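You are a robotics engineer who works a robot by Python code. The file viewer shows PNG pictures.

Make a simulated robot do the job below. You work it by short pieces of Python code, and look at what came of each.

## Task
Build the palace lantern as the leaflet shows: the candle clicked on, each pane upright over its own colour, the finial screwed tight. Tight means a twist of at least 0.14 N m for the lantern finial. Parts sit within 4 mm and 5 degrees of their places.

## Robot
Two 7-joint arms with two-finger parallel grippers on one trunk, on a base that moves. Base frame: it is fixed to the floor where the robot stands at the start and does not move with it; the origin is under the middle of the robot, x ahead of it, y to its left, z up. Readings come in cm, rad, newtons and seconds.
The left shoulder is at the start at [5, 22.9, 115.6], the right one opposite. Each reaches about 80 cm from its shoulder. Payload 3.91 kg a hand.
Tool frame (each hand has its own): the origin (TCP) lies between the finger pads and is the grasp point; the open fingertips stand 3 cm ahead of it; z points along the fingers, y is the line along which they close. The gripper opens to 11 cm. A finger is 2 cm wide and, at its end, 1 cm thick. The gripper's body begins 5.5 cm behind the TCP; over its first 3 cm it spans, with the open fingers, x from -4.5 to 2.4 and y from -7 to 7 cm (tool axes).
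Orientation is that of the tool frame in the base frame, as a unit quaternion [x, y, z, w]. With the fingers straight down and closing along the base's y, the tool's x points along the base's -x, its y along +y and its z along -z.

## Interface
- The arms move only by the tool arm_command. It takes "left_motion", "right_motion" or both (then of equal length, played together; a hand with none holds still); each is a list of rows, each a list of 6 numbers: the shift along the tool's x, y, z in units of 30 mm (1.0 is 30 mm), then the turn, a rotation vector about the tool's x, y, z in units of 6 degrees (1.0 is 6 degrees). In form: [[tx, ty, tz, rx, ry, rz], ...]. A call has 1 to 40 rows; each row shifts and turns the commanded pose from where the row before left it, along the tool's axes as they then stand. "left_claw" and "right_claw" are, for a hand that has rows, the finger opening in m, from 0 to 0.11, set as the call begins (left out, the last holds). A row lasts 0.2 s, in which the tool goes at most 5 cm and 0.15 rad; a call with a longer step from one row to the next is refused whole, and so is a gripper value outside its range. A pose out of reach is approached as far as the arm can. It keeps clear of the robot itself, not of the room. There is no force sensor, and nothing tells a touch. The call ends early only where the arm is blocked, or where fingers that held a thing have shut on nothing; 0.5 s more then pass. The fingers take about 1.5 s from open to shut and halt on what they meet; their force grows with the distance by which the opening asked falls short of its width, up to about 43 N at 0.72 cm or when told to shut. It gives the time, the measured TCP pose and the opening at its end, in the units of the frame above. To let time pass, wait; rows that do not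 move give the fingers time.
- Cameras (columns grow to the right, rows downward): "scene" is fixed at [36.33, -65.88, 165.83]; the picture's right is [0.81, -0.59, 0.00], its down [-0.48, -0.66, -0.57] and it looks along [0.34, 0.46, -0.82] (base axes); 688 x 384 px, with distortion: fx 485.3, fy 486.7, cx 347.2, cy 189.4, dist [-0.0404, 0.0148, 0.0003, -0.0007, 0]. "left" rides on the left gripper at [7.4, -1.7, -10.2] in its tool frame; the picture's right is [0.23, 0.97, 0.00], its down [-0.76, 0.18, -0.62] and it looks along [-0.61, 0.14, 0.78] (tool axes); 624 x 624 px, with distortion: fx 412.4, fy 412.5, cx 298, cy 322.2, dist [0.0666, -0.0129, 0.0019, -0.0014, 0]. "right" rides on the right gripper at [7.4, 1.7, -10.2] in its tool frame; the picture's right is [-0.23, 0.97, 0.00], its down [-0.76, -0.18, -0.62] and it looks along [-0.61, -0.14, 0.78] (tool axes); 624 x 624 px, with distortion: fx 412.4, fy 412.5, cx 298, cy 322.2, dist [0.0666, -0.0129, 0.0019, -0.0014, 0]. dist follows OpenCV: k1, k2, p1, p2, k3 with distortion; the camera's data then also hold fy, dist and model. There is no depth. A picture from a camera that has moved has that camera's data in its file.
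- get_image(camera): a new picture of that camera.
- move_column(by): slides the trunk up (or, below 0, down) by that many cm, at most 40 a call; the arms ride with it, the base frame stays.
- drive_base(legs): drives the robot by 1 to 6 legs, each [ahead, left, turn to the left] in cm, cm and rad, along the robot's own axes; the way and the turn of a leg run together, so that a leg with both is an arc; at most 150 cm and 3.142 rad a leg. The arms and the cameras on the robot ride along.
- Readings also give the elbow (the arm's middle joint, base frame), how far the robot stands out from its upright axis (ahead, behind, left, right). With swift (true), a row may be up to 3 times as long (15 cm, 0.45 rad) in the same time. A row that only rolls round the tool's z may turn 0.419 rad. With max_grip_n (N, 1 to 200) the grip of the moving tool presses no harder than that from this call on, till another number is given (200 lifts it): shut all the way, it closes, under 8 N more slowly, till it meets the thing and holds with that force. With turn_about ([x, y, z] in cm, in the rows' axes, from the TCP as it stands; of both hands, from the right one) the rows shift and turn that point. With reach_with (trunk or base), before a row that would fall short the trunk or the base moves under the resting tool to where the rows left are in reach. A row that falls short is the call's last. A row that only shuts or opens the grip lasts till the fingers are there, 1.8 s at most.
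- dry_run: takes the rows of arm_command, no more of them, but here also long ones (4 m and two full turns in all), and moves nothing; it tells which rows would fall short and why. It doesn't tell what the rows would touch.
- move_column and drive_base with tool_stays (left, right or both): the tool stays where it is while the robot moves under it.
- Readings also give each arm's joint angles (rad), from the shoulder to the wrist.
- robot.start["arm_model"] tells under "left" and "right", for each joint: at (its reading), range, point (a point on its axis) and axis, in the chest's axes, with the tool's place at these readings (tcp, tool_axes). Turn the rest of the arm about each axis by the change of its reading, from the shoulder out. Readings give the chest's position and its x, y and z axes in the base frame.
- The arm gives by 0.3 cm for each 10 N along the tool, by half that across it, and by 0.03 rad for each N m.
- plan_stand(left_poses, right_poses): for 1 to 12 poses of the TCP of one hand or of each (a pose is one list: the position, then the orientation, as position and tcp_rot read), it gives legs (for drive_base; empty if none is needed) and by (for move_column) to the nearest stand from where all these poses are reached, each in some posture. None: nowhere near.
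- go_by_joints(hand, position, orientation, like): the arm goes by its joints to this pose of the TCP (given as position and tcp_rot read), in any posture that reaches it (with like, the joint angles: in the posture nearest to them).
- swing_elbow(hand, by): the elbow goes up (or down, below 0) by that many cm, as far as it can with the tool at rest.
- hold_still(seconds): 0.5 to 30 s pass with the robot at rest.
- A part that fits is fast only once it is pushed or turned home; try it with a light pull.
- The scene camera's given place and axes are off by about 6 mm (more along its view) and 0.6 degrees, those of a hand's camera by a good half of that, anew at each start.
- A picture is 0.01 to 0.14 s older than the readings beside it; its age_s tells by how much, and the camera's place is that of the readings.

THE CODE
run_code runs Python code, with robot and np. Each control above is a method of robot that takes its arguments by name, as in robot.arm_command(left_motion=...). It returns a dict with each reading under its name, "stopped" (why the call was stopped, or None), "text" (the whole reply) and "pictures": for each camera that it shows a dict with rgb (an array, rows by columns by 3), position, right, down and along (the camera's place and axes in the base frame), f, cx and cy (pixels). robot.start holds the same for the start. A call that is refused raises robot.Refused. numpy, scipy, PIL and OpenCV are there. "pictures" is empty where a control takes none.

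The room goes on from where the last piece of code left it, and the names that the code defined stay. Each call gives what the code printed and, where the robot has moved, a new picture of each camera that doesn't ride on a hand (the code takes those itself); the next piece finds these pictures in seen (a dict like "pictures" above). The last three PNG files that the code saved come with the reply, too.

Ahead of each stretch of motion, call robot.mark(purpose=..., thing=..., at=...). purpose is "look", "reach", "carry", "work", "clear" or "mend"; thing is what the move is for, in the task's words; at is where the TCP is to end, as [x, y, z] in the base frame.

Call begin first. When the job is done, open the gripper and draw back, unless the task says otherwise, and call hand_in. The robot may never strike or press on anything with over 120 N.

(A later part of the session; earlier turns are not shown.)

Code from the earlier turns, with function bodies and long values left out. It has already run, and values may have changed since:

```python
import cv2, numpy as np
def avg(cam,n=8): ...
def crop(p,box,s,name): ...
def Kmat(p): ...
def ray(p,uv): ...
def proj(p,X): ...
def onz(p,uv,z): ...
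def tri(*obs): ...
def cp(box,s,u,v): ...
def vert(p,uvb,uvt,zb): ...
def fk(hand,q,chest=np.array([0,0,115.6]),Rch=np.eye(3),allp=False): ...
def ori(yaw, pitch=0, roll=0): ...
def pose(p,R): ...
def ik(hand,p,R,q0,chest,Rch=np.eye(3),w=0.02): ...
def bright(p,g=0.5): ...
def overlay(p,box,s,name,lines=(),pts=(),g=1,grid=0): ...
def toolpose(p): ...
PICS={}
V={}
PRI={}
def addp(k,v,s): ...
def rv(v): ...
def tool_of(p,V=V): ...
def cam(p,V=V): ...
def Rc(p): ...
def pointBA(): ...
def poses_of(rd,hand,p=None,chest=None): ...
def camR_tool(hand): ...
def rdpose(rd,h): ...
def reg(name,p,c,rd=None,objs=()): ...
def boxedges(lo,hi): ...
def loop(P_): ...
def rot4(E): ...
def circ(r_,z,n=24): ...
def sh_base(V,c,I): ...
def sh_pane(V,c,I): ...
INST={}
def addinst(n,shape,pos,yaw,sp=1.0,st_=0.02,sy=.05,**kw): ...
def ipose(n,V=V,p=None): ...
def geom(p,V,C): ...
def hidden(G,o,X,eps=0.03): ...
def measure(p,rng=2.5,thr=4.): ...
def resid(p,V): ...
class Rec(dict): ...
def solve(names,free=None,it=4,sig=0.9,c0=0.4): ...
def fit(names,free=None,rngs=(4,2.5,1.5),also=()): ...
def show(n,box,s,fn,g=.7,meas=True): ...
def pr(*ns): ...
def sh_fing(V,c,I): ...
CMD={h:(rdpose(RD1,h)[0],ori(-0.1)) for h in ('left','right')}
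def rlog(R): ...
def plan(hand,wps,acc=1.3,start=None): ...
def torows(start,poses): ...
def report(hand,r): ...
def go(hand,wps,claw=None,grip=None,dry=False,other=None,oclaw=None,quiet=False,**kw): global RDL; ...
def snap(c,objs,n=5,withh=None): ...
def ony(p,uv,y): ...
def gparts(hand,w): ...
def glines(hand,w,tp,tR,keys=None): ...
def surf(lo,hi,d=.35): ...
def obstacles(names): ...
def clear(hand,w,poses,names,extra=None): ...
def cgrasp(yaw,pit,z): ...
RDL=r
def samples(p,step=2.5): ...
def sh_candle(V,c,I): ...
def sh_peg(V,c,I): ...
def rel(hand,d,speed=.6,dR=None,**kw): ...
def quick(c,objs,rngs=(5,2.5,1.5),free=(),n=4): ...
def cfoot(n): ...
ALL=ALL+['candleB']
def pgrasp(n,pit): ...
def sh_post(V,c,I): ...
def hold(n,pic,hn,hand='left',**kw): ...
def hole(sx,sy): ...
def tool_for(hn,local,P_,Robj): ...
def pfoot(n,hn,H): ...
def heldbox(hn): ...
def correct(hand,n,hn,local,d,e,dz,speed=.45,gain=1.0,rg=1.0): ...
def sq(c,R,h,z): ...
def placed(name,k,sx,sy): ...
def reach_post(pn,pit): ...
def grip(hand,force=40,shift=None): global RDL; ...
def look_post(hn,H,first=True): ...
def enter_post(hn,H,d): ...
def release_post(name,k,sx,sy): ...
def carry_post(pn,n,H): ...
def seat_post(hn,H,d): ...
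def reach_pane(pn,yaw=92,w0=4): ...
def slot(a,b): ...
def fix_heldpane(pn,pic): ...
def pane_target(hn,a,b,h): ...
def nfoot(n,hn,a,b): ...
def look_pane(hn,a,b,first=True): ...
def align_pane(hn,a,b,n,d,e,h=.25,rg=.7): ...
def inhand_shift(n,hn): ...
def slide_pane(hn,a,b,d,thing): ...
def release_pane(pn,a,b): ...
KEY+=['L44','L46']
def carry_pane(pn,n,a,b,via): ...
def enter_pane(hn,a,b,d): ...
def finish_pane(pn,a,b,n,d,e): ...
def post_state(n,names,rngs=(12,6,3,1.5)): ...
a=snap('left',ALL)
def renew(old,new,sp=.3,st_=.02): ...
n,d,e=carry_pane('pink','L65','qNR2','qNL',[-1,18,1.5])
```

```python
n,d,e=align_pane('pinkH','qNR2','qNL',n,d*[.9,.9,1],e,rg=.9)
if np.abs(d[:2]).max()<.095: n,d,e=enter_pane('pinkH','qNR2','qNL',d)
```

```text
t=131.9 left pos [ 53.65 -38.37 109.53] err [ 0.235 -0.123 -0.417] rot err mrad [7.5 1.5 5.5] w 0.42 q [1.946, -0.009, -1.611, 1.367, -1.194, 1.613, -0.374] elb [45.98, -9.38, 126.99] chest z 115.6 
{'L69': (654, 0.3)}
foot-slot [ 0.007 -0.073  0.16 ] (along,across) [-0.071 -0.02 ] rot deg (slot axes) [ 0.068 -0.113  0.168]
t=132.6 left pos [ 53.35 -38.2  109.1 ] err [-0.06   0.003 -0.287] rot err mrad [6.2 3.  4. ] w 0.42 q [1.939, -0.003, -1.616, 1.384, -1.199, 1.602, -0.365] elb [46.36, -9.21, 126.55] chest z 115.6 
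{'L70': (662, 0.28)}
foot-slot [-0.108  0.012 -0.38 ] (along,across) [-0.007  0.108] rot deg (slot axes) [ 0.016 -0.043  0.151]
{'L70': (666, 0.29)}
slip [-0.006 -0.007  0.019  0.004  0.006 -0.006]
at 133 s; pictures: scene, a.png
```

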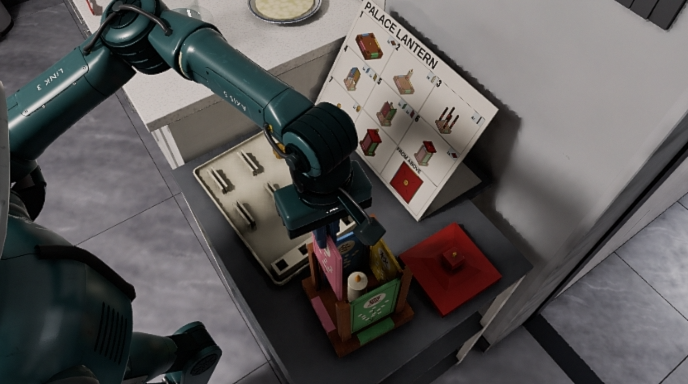

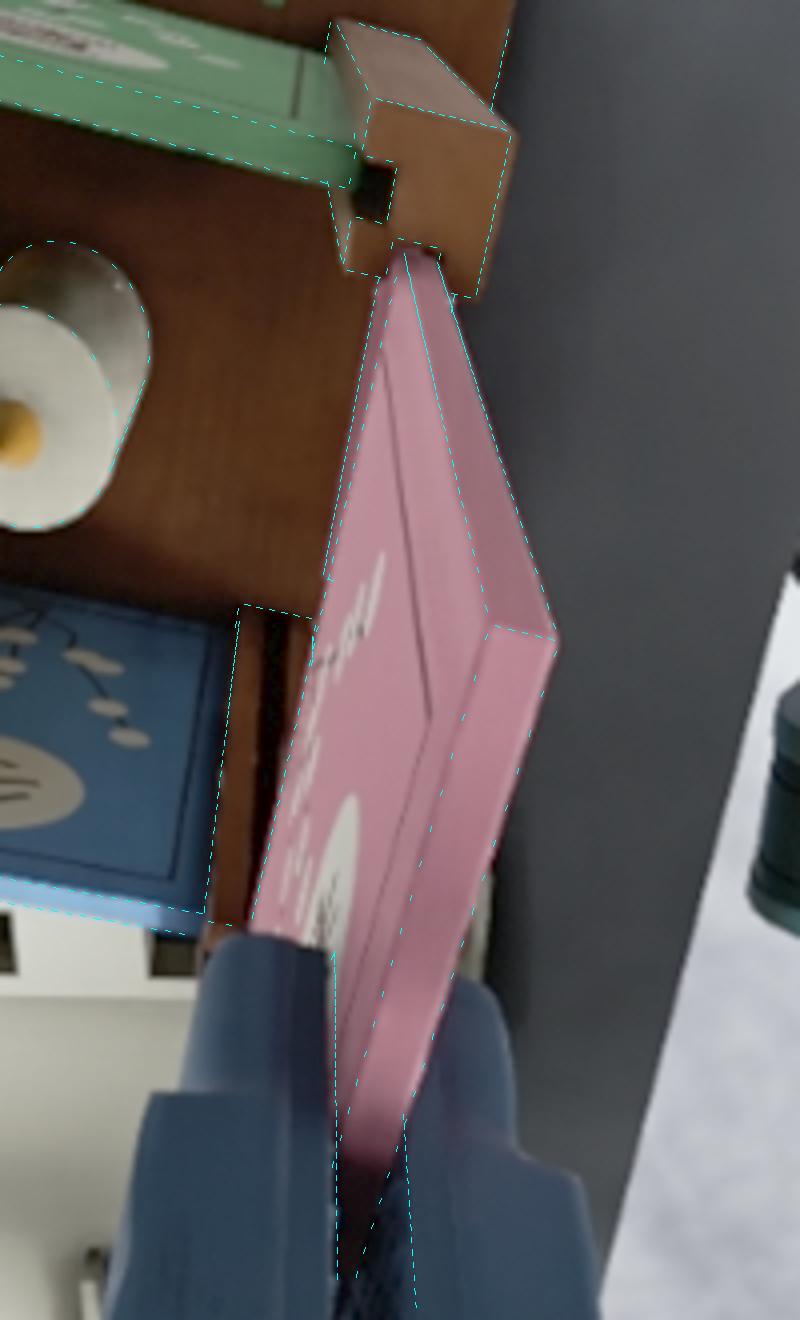

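```python
d,e=nfoot(n,'pinkH','qNR','qNL')
q,Q=correct('left',n,'pinkH',(0,0,-15),d,e*[0,0,1],-2.0)
qe=np.r_[q[:2],CMD['left'][0][2]-16.37-d[2]+.45]
robot.mark(purpose='carry',thing='pink pane',at=(qe-[0,0,.45]).tolist())
go('left',[(q+[.04,0,0],rv([0,0,np.radians(.4)])@Q,.6,.3),(q+[.04,0,-5],None,2,.5),(qe+[0,0,1],Q,2,.3),(qe,None,.5)])
renew('qNR2','qNR3'); addp('qNR3.x',52.93,.3);addp('qNR3.b',0,.02)
def look_fixed(objs,loose):
    a=snap('left',objs); PICS[a]['skip']=loose; fit([a],free=lambda k:k.startswith(a+'.'),rngs=(6,3,1.5)); PICS[a]['skip']=[]; return a
n=look_fixed(ALL+['pinkH'],['qNR3','qNL','s_green2','pinkH']); d,e=nfoot(n,'pinkH','qNR','qNL'); post_state([n],['qNR3']); show(n,(0,0,624,460),2,'a.png')
```

```text
foot-slot [-0.311  0.012 -0.371] (along,across) [-0.032  0.31 ] rot deg (slot axes) [ 0.016 -0.043 -1.933]
t=135.5 left pos [ 53.86 -38.22  93.7 ] err [ 0.135 -0.003 -0.138] rot err mrad [ 2.9 -2.3  1.5] w 0.42 q [1.716, -0.017, -1.829, 1.456, -1.395, 1.333, -0.279] elb [47.89, -9.86, 119.13] chest z 115.55 
{'L71': (197, 0.23)}
foot-slot [  0.136  -0.053 -15.846] (along,across) [-0.033 -0.142] rot deg (slot axes) [-0.226  0.116  0.026]
{'L71': (510, 0.38)}
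qNR3 top moved [ 0.075 -0.055  0.058] tilt [0.07  0.082] +- 0.006
at 136 s; pictures: scene, a.png
```

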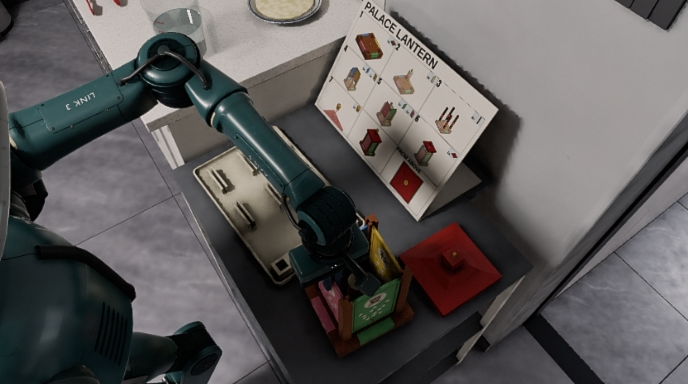

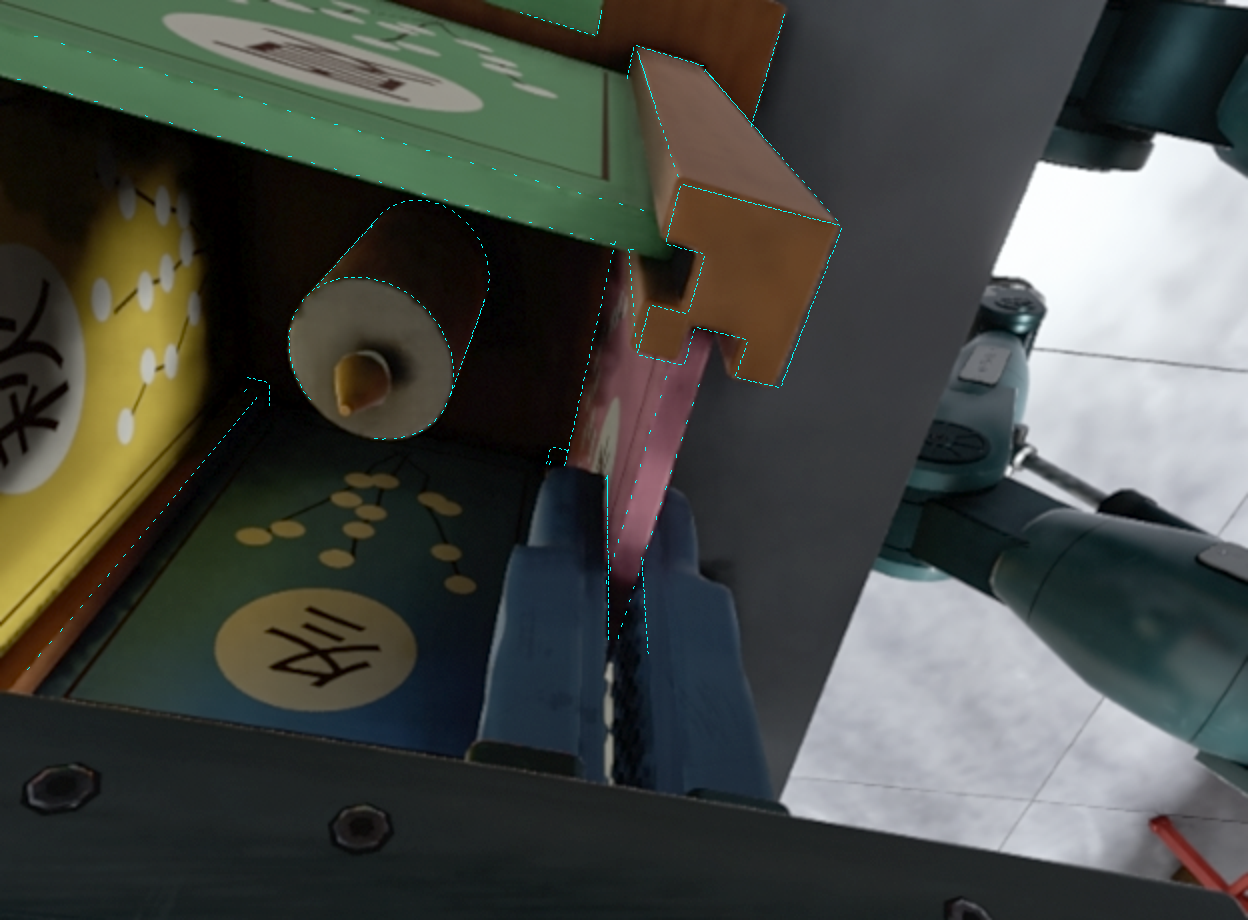

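```python
p,R=CMD['left']
go('left',[(p+[-.11,.04,-.25],None,.25,.1),(p+[-.11,.04,-.62],None,.25)])
n=look_fixed(ALL+['pinkH'],['qNR3','qNL','s_green2','pinkH']); d,e=nfoot(n,'pinkH','qNR','qNL'); post_state([n],['qNR3'])
crop(bright(PICS['L33'],.7),(50,175,280,370),6,'a.png'); crop(bright(PICS['L51'],.7),(40,0,250,130),6,'b.png'); crop(bright(PICS['S43'],.7),(390,215,510,325),10,'c.png')
```

```text
t=136.4 left pos [ 53.65 -38.26  93.12] err [ 0.035 -0.083 -0.098] rot err mrad [ 1.6 -0.8  1.5] w 0.42 q [1.705, -0.016, -1.836, 1.461, -1.405, 1.323, -0.276] elb [48.09, -9.59, 118.99] chest z 115.56 
{'L72': (193, 0.23)}
foot-slot [  0.049   0.001 -16.399] (along,across) [ 0.008 -0.049] rot deg (slot axes) [-0.268  0.156 -0.012]
{'L72': (507, 0.37)}
qNR3 top moved [ 0.049 -0.064  0.066] tilt [0.088 0.009] +- 0.005
at 136 s; pictures: scene, a.png, b.png, c.png
```

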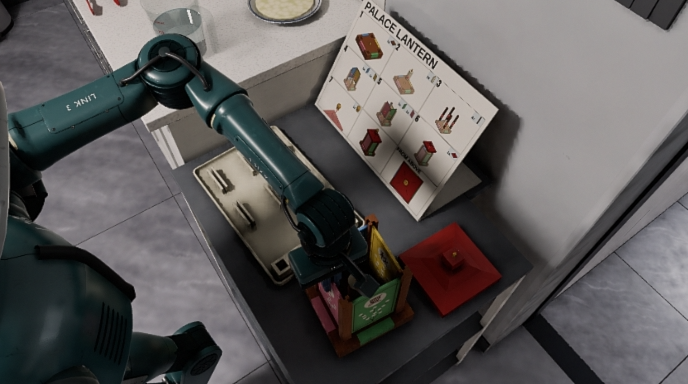

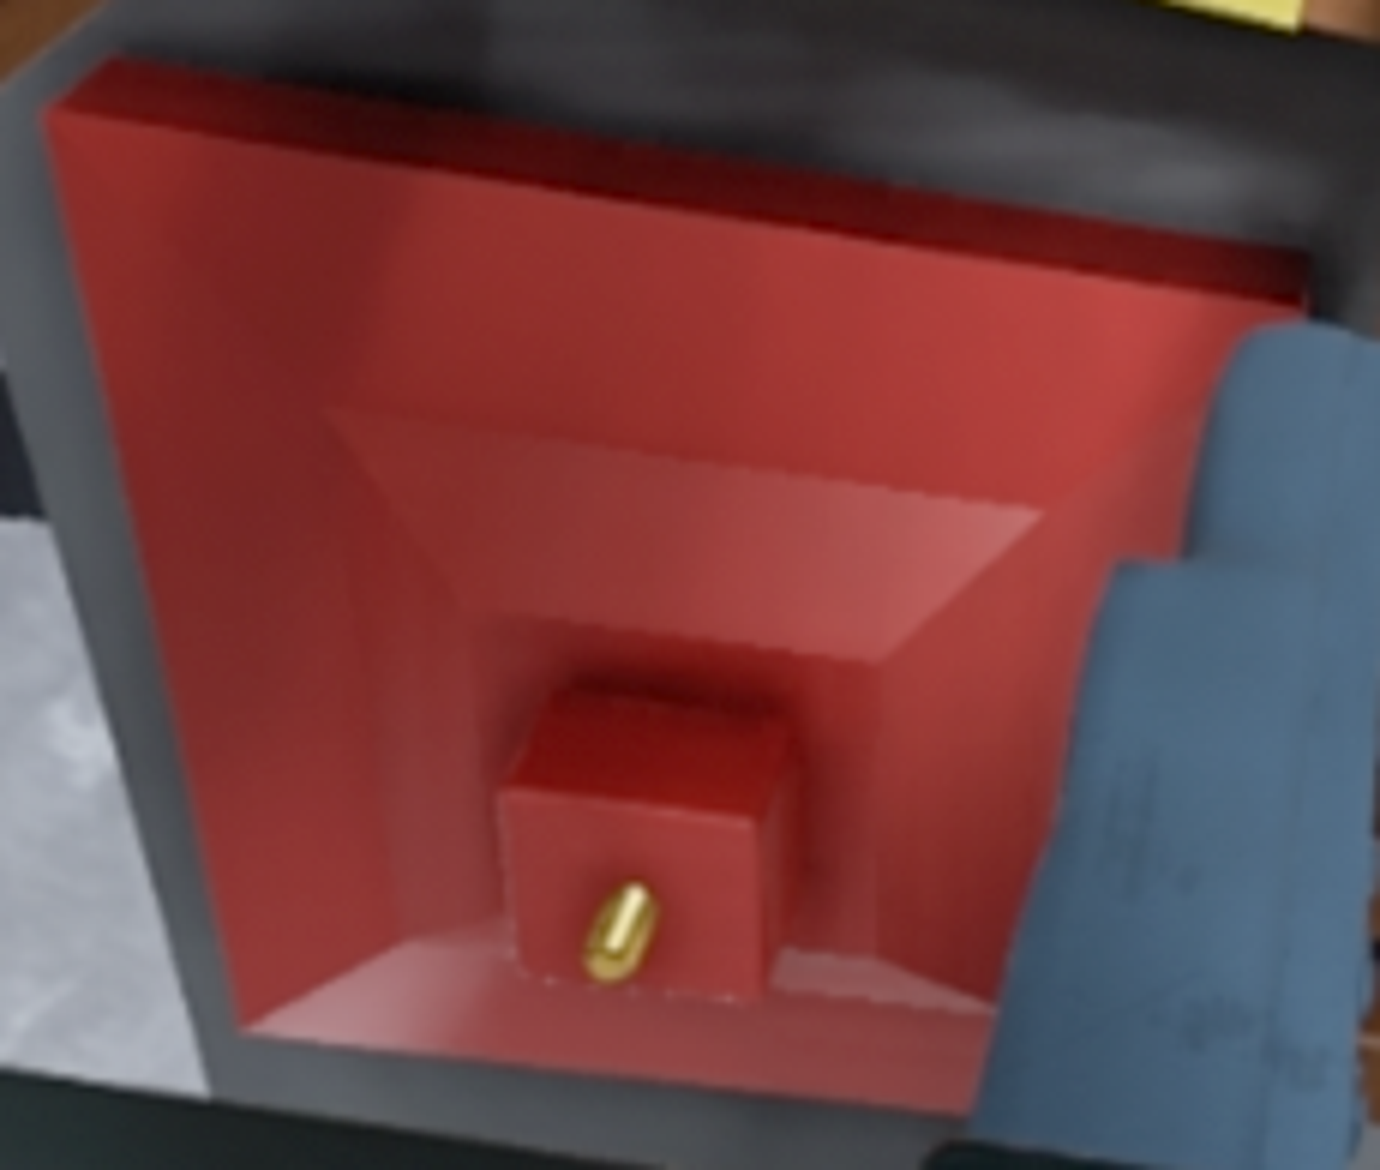

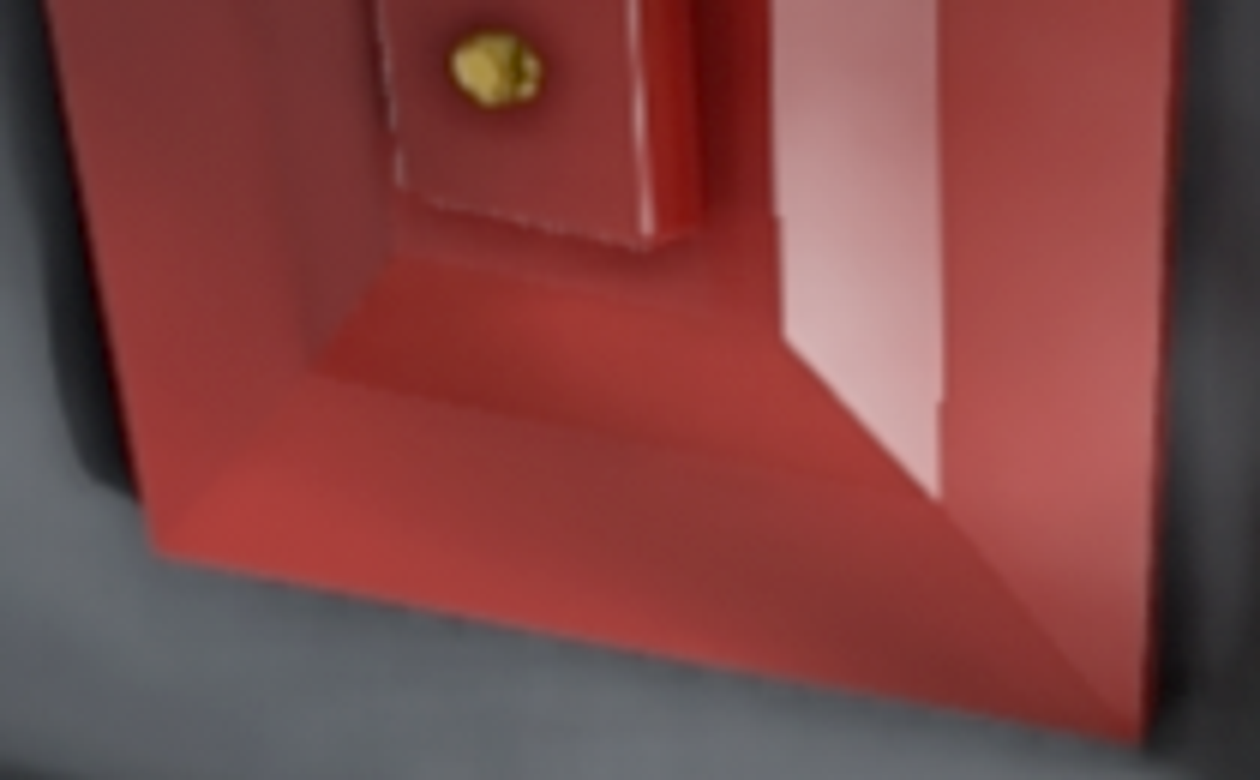

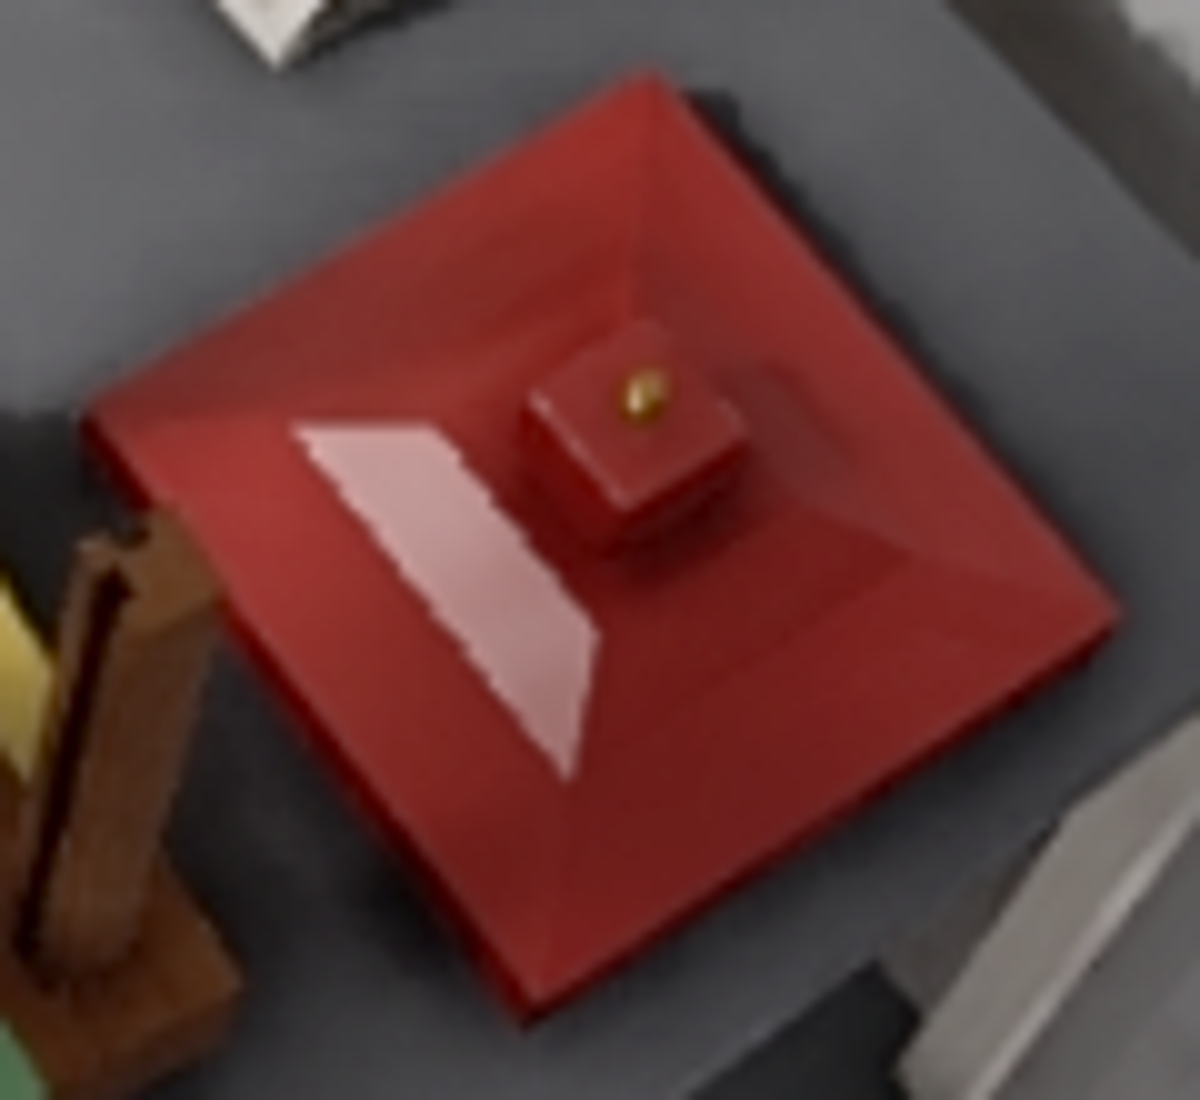

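```python
cA,cB,cS=cam(PICS['L33']),cam(PICS['L51']),cam(PICS['S43']); bA,bB,bS=(50,175),(40,0),(390,215)
T={'nr':[(cA,cp(bA,6,46,112)),(cS,cp(bS,10,535,1005))],'nr_low':[(cA,cp(bA,6,110,57)),(cS,cp(bS,10,525,1028))],'fr':[(cA,cp(bA,6,241,1030)),(cS,cp(bS,10,1123,612))],
'nl':[(cB,cp(bB,6,1140,743)),(cS,cp(bS,10,84,412))],'fl':[(cB,cp(bB,6,151,552)),(cS,cp(bS,10,650,65))],
'k_nl':[(cA,cp(bA,6,755,820)),(cB,cp(bB,6,652,250)),(cS,cp(bS,10,528,392))],'k_nr':[(cA,cp(bA,6,500,788)),(cS,cp(bS,10,622,510))],'k_nr_low':[(cA,cp(bA,6,557,687)),(cS,cp(bS,10,610,552))],
'k_fl':[(cA,cp(bA,6,765,1003)),(cB,cp(bB,6,397,192))],'mid_nl':[(cA,cp(bA,6,1043,513)),(cB,cp(bB,6,940,500)),(cS,cp(bS,10,290,427))],'top_nl':[(cA,cp(bA,6,880,662)),(cB,cp(bB,6,785,338)),(cS,cp(bS,10,438,427))],
'stud':[(cA,cp(bA,6,609,962)),(cB,cp(bB,6,482,68)),(cS,cp(bS,10,648,384))]}
RX={}
for k,o in T.items(): RX[k],er=tri(*o); print(k,RX[k],er)
crop(bright(PICS['L2'],.7),(455,230,555,330),10,'a.png');crop(bright(PICS['L49'],.7),(115,230,205,320),11,'b.png');crop(bright(PICS['L56'],.7),(115,40,215,140),10,'c.png')
```

```text
nr [ 70.684 -51.296  76.663] [0.04, 0.04]
nr_low [ 70.742 -51.263  75.008] [0.06, 0.06]
fr [ 85.643 -52.375  76.726] [0.06, 0.06]
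nl [ 71.794 -36.342  76.348] [0.05, 0.05]
fl [ 86.406 -37.581  77.378] [0.0, 0.0]
k_nl [ 77.279 -42.722  80.992] [0.04, 0.07, 0.03]
k_nr [ 76.955 -45.755  81.127] [0.03, 0.03]
k_nr_low [ 77.159 -45.761  78.785] [0.12, 0.12]
k_fl [ 80.428 -42.92   80.933] [0.03, 0.03]
mid_nl [ 74.479 -39.59   77.629] [0.0, 0.04, 0.04]
top_nl [ 76.33  -41.598  78.685] [0.03, 0.06, 0.08]
stud [ 78.671 -44.372  82.26 ] [0.01, 0.02, 0.02]
at 136 s; pictures: a.png, b.png, c.png
```

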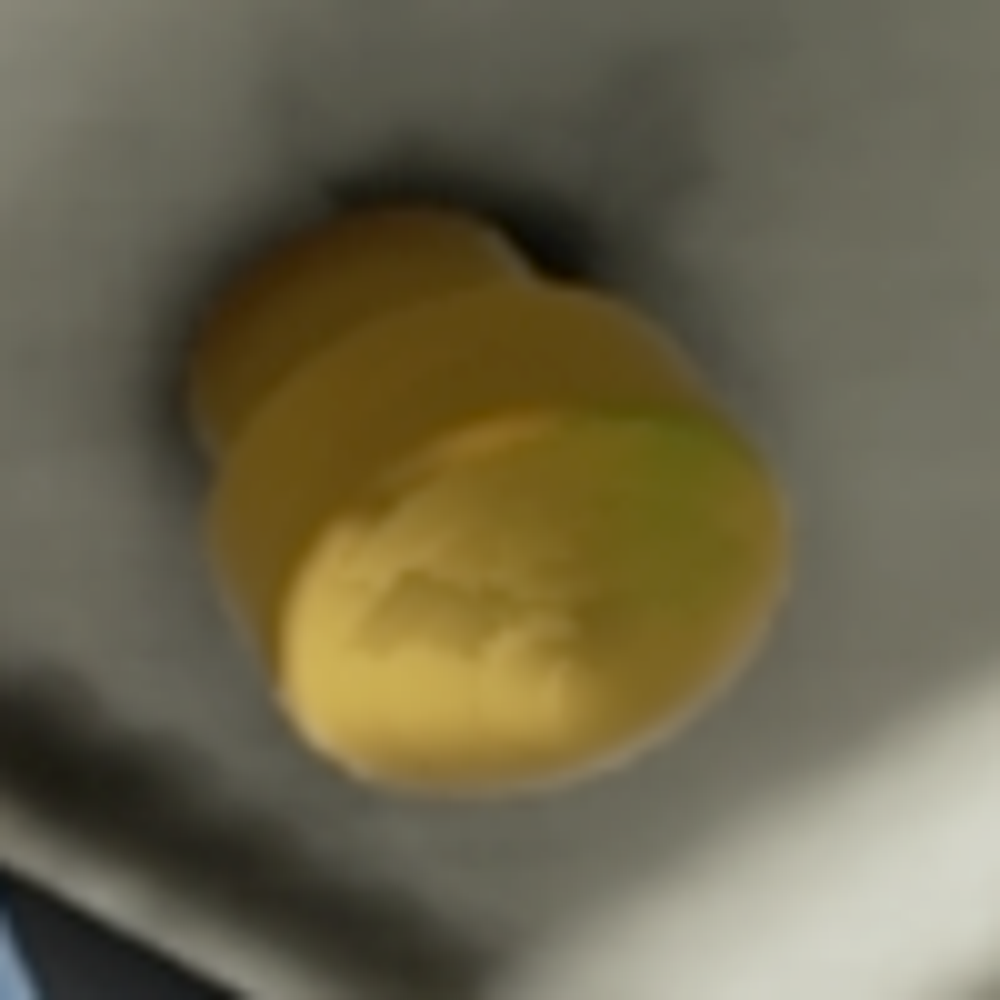

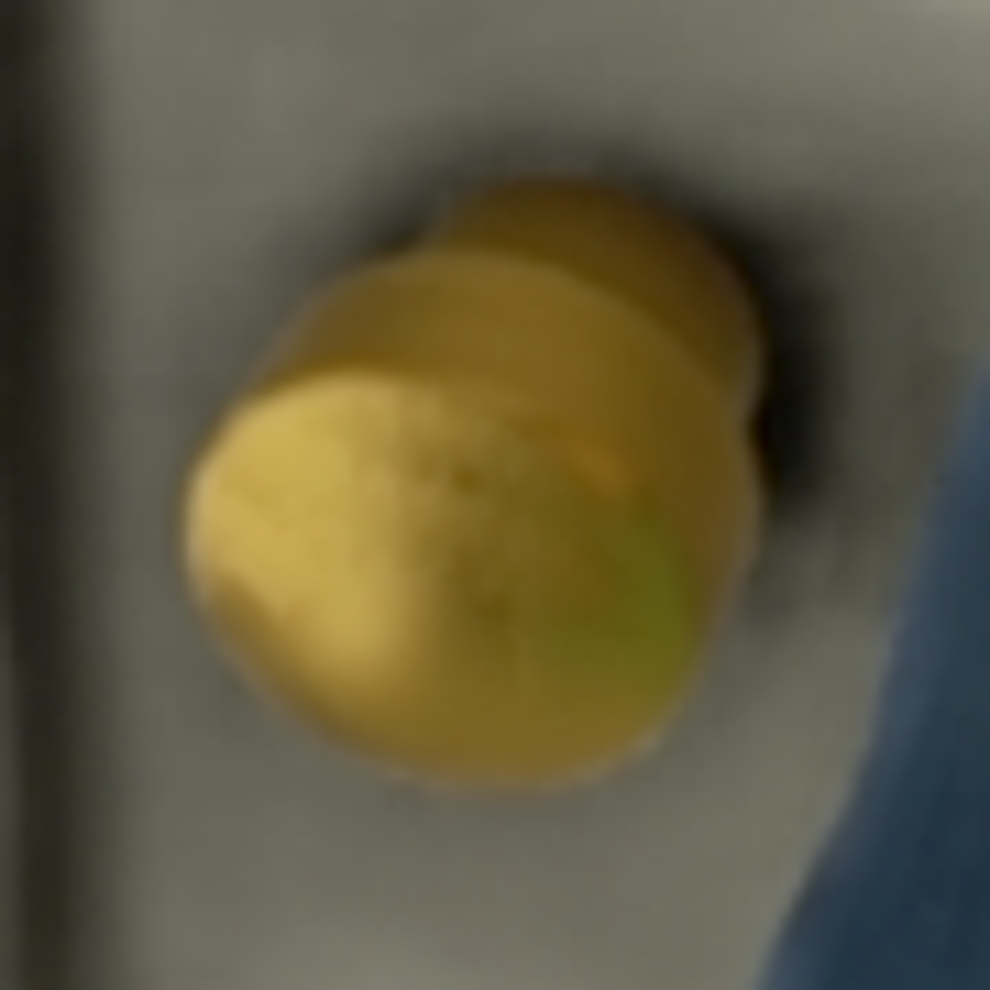

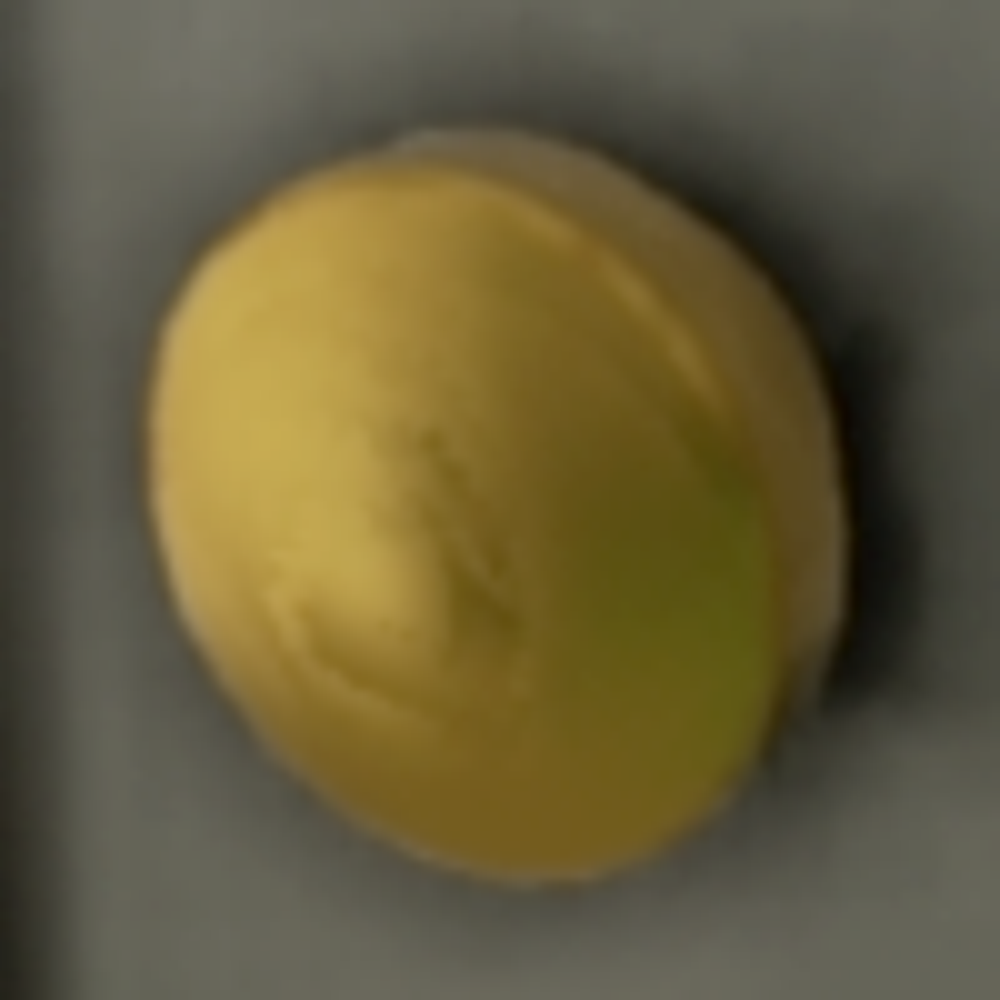

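```python
def sh_roof(V,c,I):
    W,h,k,kt=V['F2.W'],V['F2.h'],V['F2.k'],V['F2.kt']; m,mh,u,uh=V['F2.m'],V['F2.mh'],V['F2.u'],V['F2.uh']
    E=[((W,-W,h),(W,W,h)),((W,W,0),(W,W,h)),((k,-k,kt),(k,k,kt)),((m,-m,mh),(m,m,mh)),((u,-u,uh),(u,u,uh))]
    if I.get('foot'): E.append(((W,-W,0),(W,W,0)))
    B=[((-W,-W,0),(W,W,h)),((-m,-m,0),(m,m,mh)),((-u,-u,0),(u,u,uh)),((-k,-k,0),(k,k,kt)),((-6,-6,0),(6,6,(h+mh)/2)),('cyl',.32,0,kt+1.2)]
    return rot4(E),B
for k,v,s in [('W',7.5,.1),('h',1.5,.15),('k',1.6,.05),('kt',5.95,.1),('m',4.55,.1),('mh',2.55,.1),('u',2.58,.1),('uh',3.6,.1)]: addp('F2.'+k,v,s)
addinst('roof',sh_roof,(78.7,-44.36,75.1),-4.1,sp=.3,st_=0,foot=True); PRI['roof.z']=(75.1,.05)
RP=['S0','L1','L9','L10','L24','L33','L35','S43','L51','L55','S50']
for k in RP:
    if 'roof' not in PICS[k]['objs']: PICS[k]['objs'].append('roof')
fit(RP,free=lambda k:k.startswith(('roof.','F2.')),rngs=(4,2,1.5)); pr('roof','F2')
def sh_fin(V,c,I):
    r0,r1,z1,z2=V['I.r0'],V['I.r1'],V['I.z1'],V['I.z2']; a=np.arctan2(c[1],c[0]); D=np.hypot(c[0],c[1])
    E=circ(r0*1.006,0)+circ(r1*1.006,z1)+circ(r1*1.006,z2)
    for r_,za,zb in ((r0,0,z1-.3),(r1,z1,z2)):
        b=np.arccos(min(1,r_/D))
        for s in (-1,1):
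            x,y=r_*np.cos(a+s*b),r_*np.sin(a+s*b); E.append(((x,y,za),(x,y,zb)))
    return np.array(E,float),[('cyl',r1*.995,z1,z2),('cyl',r0*.995,0,z1+.1),('cyl',1.25,z2-.1,z2+.4),('cyl',.95,z2-.1,z2+.75),('cyl',.6,z2-.1,z2+1.1)]
for k,v in [('r0',1.1),('r1',1.55),('z1',1.9),('z2',3.2)]: addp('I.'+k,v,.3)
q,er=tri((cam(PICS['L2']),cp((455,230),10,535,600)),(cam(PICS['L49']),cp((115,230),11,440,575)),(cam(PICS['L56']),cp((115,40),10,462,520))); print(q,er)
V['I.z2']=q[2]-75.4; V['I.z1']=V['I.z2']-1.3
addinst('fin_T',sh_fin,(q[0],q[1],75.4),0,sp=.3,st_=0,sy=0); PRI['fin_T.z']=(75.4,.02)
FP=['L2','L49','L56','L65','L42']
for k in FP:
    if 'fin_T' not in PICS[k]['objs']: PICS[k]['objs'].append('fin_T')
fit(FP,free=lambda k:k.startswith(('fin_T.','I.')),rngs=(5,3,2,1.5)); pr('fin_T','I')
show('L2',(455,230,555,330),8,'a.png');show('L49',(115,230,205,320),9,'b.png');show('L33',(50,175,280,370),4,'c.png')
```

```text
{'S0': (657, 0.12), 'L1': (1414, 0.17), 'L9': (1055, 0.2), 'L10': (836, 0.17), 'L24': (703, 0.2), 'L33': (918, 0.17), 'L35': (906, 0.27), 'S43': (497, 0.13), 'L51': (1065, 0.21), 'L55': (1150, 0.27), 'S50': (463, 0.14)}
roof [ 78.699 -44.377  75.037   0.      0.     -4.087] +- [0.007 0.005 0.015 0.    0.    0.04 ]
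{'F2.W': 7.52, 'F2.h': 1.676, 'F2.k': 1.582, 'F2.kt': 5.976, 'F2.m': 4.507, 'F2.mh': 2.48, 'F2.u': 2.609, 'F2.uh': 3.697}
[66.276  0.78  78.606] [0.03, 0.02, 0.02]
{'L2': (413, 0.37), 'L49': (335, 0.28), 'L56': (370, 0.25), 'L65': (294, 0.26), 'L42': (536, 0.3)}
fin_T [66.272  0.897 75.4    0.     0.     0.   ] +- [0.012 0.012 0.019 0.    0.    0.   ]
{'I.r0': 1.087, 'I.r1': 1.469, 'I.z1': 1.701, 'I.z2': 3.107}
at 136 s; pictures: a.png, b.png, c.png
```

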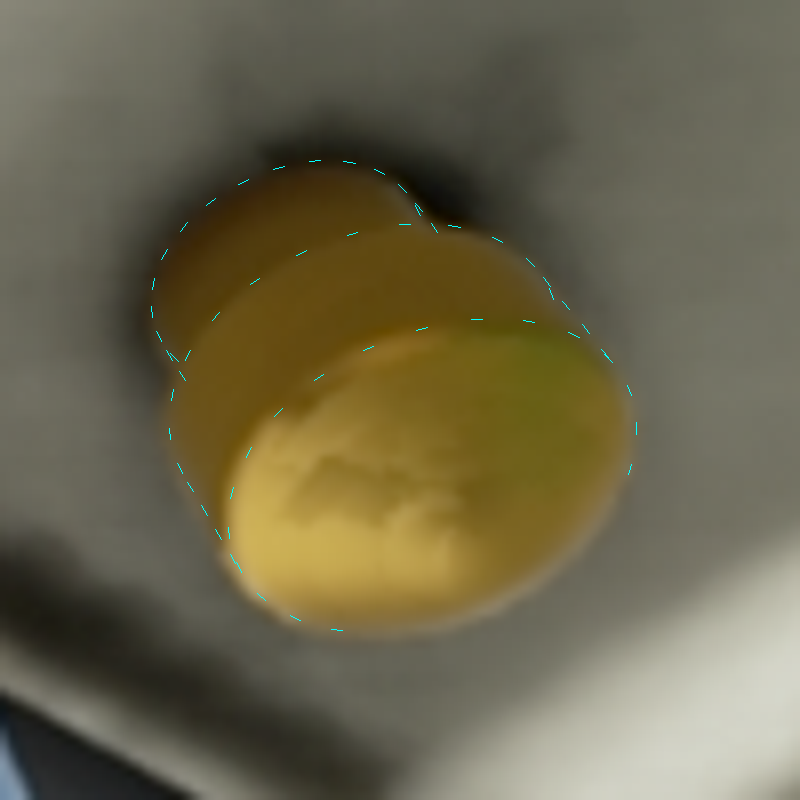

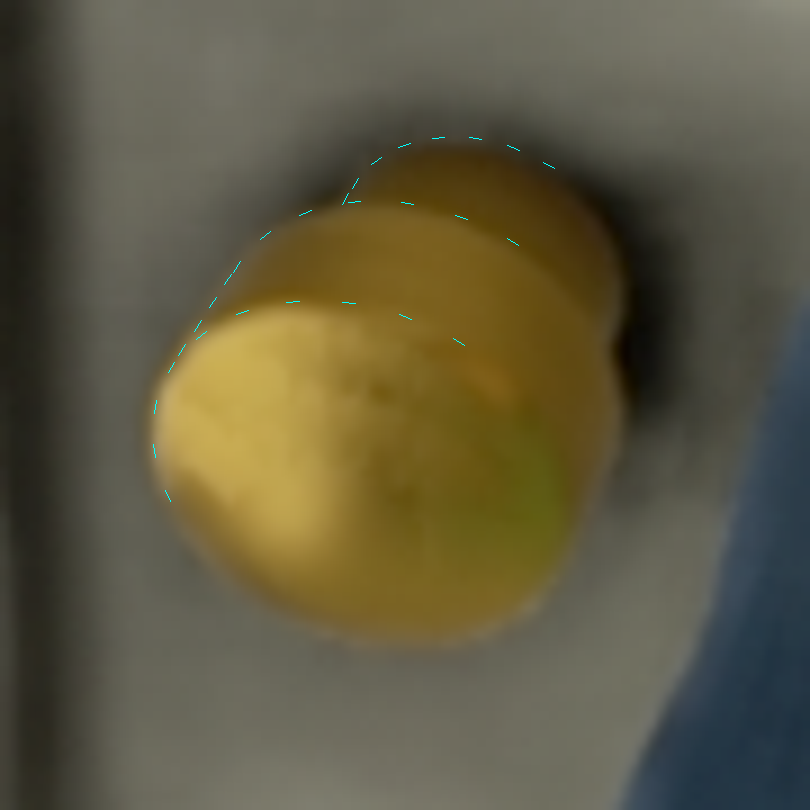

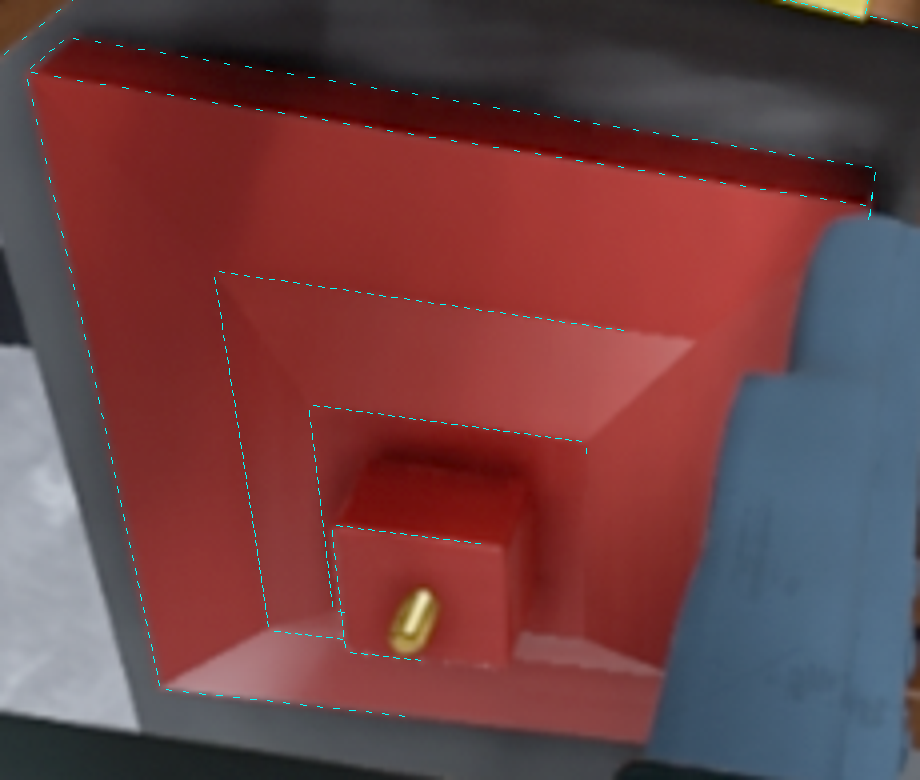

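```python
ALL+=['roof','fin_T']
def rgrasp(pit):
    t,R=ipose('roof'); Q=ori(np.degrees(V['roof.yaw']),pit); return np.r_[t[:2],80.1]-Q[:,2]*(3-.9/np.cos(np.radians(pit))),Q
for pit in (10,12,14):
    gp,gR=rgrasp(pit)
    wr=[(gp+[-5,-9,20],gR,4.5,5),(gp+[0,0,11],None,4.5,3),(gp+[0,0,2],None,3,.5),(gp+[0,0,.6],None,.8)]
    print(pit,gp,clear('right',6,plan('right',wr),ALL)); go('right',wr[:-1]+[(gp,None,.8)],dry=True)
    q,er=ik('right',gp,gR,np.array([1.4,-.0,-1.5,.6,-1.5,1.4,-2.]),np.array(RDL['chest position'])); print(q,er,fk('right',q,np.array(RDL['chest position']),allp=True)[2][3])
p,R=CMD['left']
wl=[(p+[0,0,2],None,2,1),(np.r_[p[:2],101],None,4,2),((60,-26,106),ori(160),4.5,3),((66,-14,108),ori(237,20),4.5)]
go('left',wl,dry=True); print(clear('left',3.5,plan('left',wl),ALL))
```

```text
10 [ 78.338 -44.351  82.154] [(0.97, 'roof', 'f10', 18), (2.22, 's_yellow', 'cam', 17), (2.7, 'qFR2', 'cam', 18), (4.15, 's_green2', 'cam', 18)]
19 rows: every row is in reach
[ 1.338  0.064 -1.644  0.425 -1.669  1.166 -2.672] 5.029922004463383e-05 [ 47.234 -52.834 108.249]
12 [ 78.268 -44.346  82.134] [(0.94, 'roof', 'f-10', 18), (1.84, 's_yellow', 'cam', 18), (2.47, 'qFR2', 'cam', 15), (3.86, 's_green2', 'cam', 18)]
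19 rows: every row is in reach
[ 1.341  0.12  -1.662  0.545 -1.702  1.134 -2.594] 2.283865236237819e-05 [ 47.205 -54.573 108.332]
14 [ 78.199 -44.342  82.111] [(0.91, 'roof', 'f-10', 18), (1.46, 's_yellow', 'cam', 16), (2.3, 'qFR2', 'cam', 15), (3.6, 's_green2', 'cam', 16)]
19 rows: every row is in reach
[ 1.344  0.161 -1.677  0.636 -1.736  1.103 -2.529] 1.2514342361611247e-05 [ 47.123 -55.86  108.411]
25 rows: every row is in reach
[(3.33, 'candleB', 'f-10', 0), (3.57, 'qNR3', 'f-11', 0), (3.73, 'qNL', 'f-11', 0), (4.21, 's_green2', 'f-11', 0)]
at 136 s; pictures: scene
```

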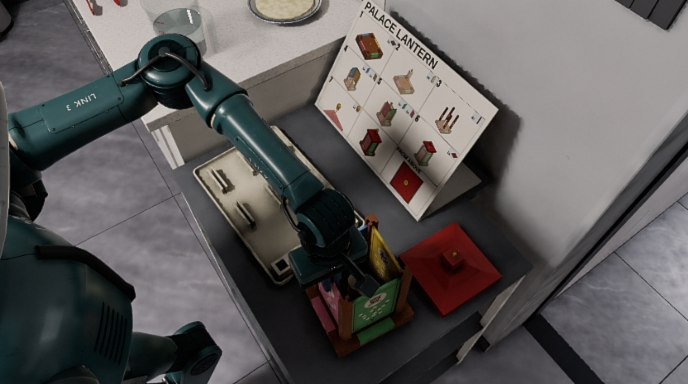

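```python
release_pane('pink','qNR','qNL')
def go2(PS,claws={},grip=None):
    global RDL
    a={h+'_motion':torows(CMD[h],ps) for h,ps in PS.items()}; a.update({h+'_claw':c/100 for h,c in claws.items()})
    if grip: a['max_grip_n']=grip
    r=robot.arm_command(**a); RDL=r
    for h in PS: CMD[h]=PS[h][-1]; report(h,r)
    if r['stopped']: print(r['text']); raise RuntimeError('stopped')
    return r
gp,gR=rgrasp(11)
wr=[(gp+[-5,-9,20],gR,4.5,5),(gp+[0,0,11],None,4.5,3),(gp+[0,0,2.5],None,3,.5),(gp+[0,0,.9],None,.8)]
PL,PR_=plan('left',wl),plan('right',wr); PR_=[CMD['right']]*(len(PL)-len(PR_))+PR_
robot.mark(purpose='reach',thing='roof',at=gp.tolist())
r=go2({'left':PL,'right':PR_},{'left':8,'right':5.5})
nl=snap('left',ALL); nr=snap('right',ALL); PICS[nl]['with']={'right':nr}
fit([nl,nr],free=lambda k:k.startswith((nl+'.',nr+'.')),rngs=(8,4,1.5)); pr(nl,nr)
show(nl,(0,0,624,460),2,'a.png'); show(nr,(0,0,624,460),2,'b.png')
```

```text
t=137.2 left pos [ 53.64 -38.17  92.89] err [ 0.025  0.007 -0.328] rot err mrad [ 1.6 -0.8  1.5] w 3.54 q [1.703, -0.016, -1.84, 1.463, -1.408, 1.319, -0.274] elb [48.0, -9.56, 118.94] chest z 115.41 
t=142.7 left pos [ 66.   -14.12 107.82] err [ 0.   -0.12 -0.18] rot err mrad [ 0.6 -0.9  2.5] w 7.99 q [1.955, 0.51, -1.936, 1.155, -0.85, 1.553, 1.574] elb [43.38, 6.33, 125.41] chest z 115.4 
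t=142.7 right pos [ 78.19 -44.58  83.09] err [-0.112 -0.231  0.045] rot err mrad [2.8 1.5 1.3] w 5.53 q [1.278, 0.12, -1.353, 0.552, -1.97, 1.25, -2.628] elb [47.01, -54.76, 106.82] chest z 115.4 
{'L73': (962, 0.27), 'R74': (463, 0.28)}
L73 [-0.032  0.022 -0.099 -0.014 -0.002 -0.08 ] +- [0.022 0.022 0.02  0.035 0.03  0.032]
R74 [ 0.044  0.001  0.041  0.007 -0.035  0.015] +- [0.008 0.008 0.008 0.046 0.043 0.046]
at 143 s; pictures: scene, a.png, b.png
```

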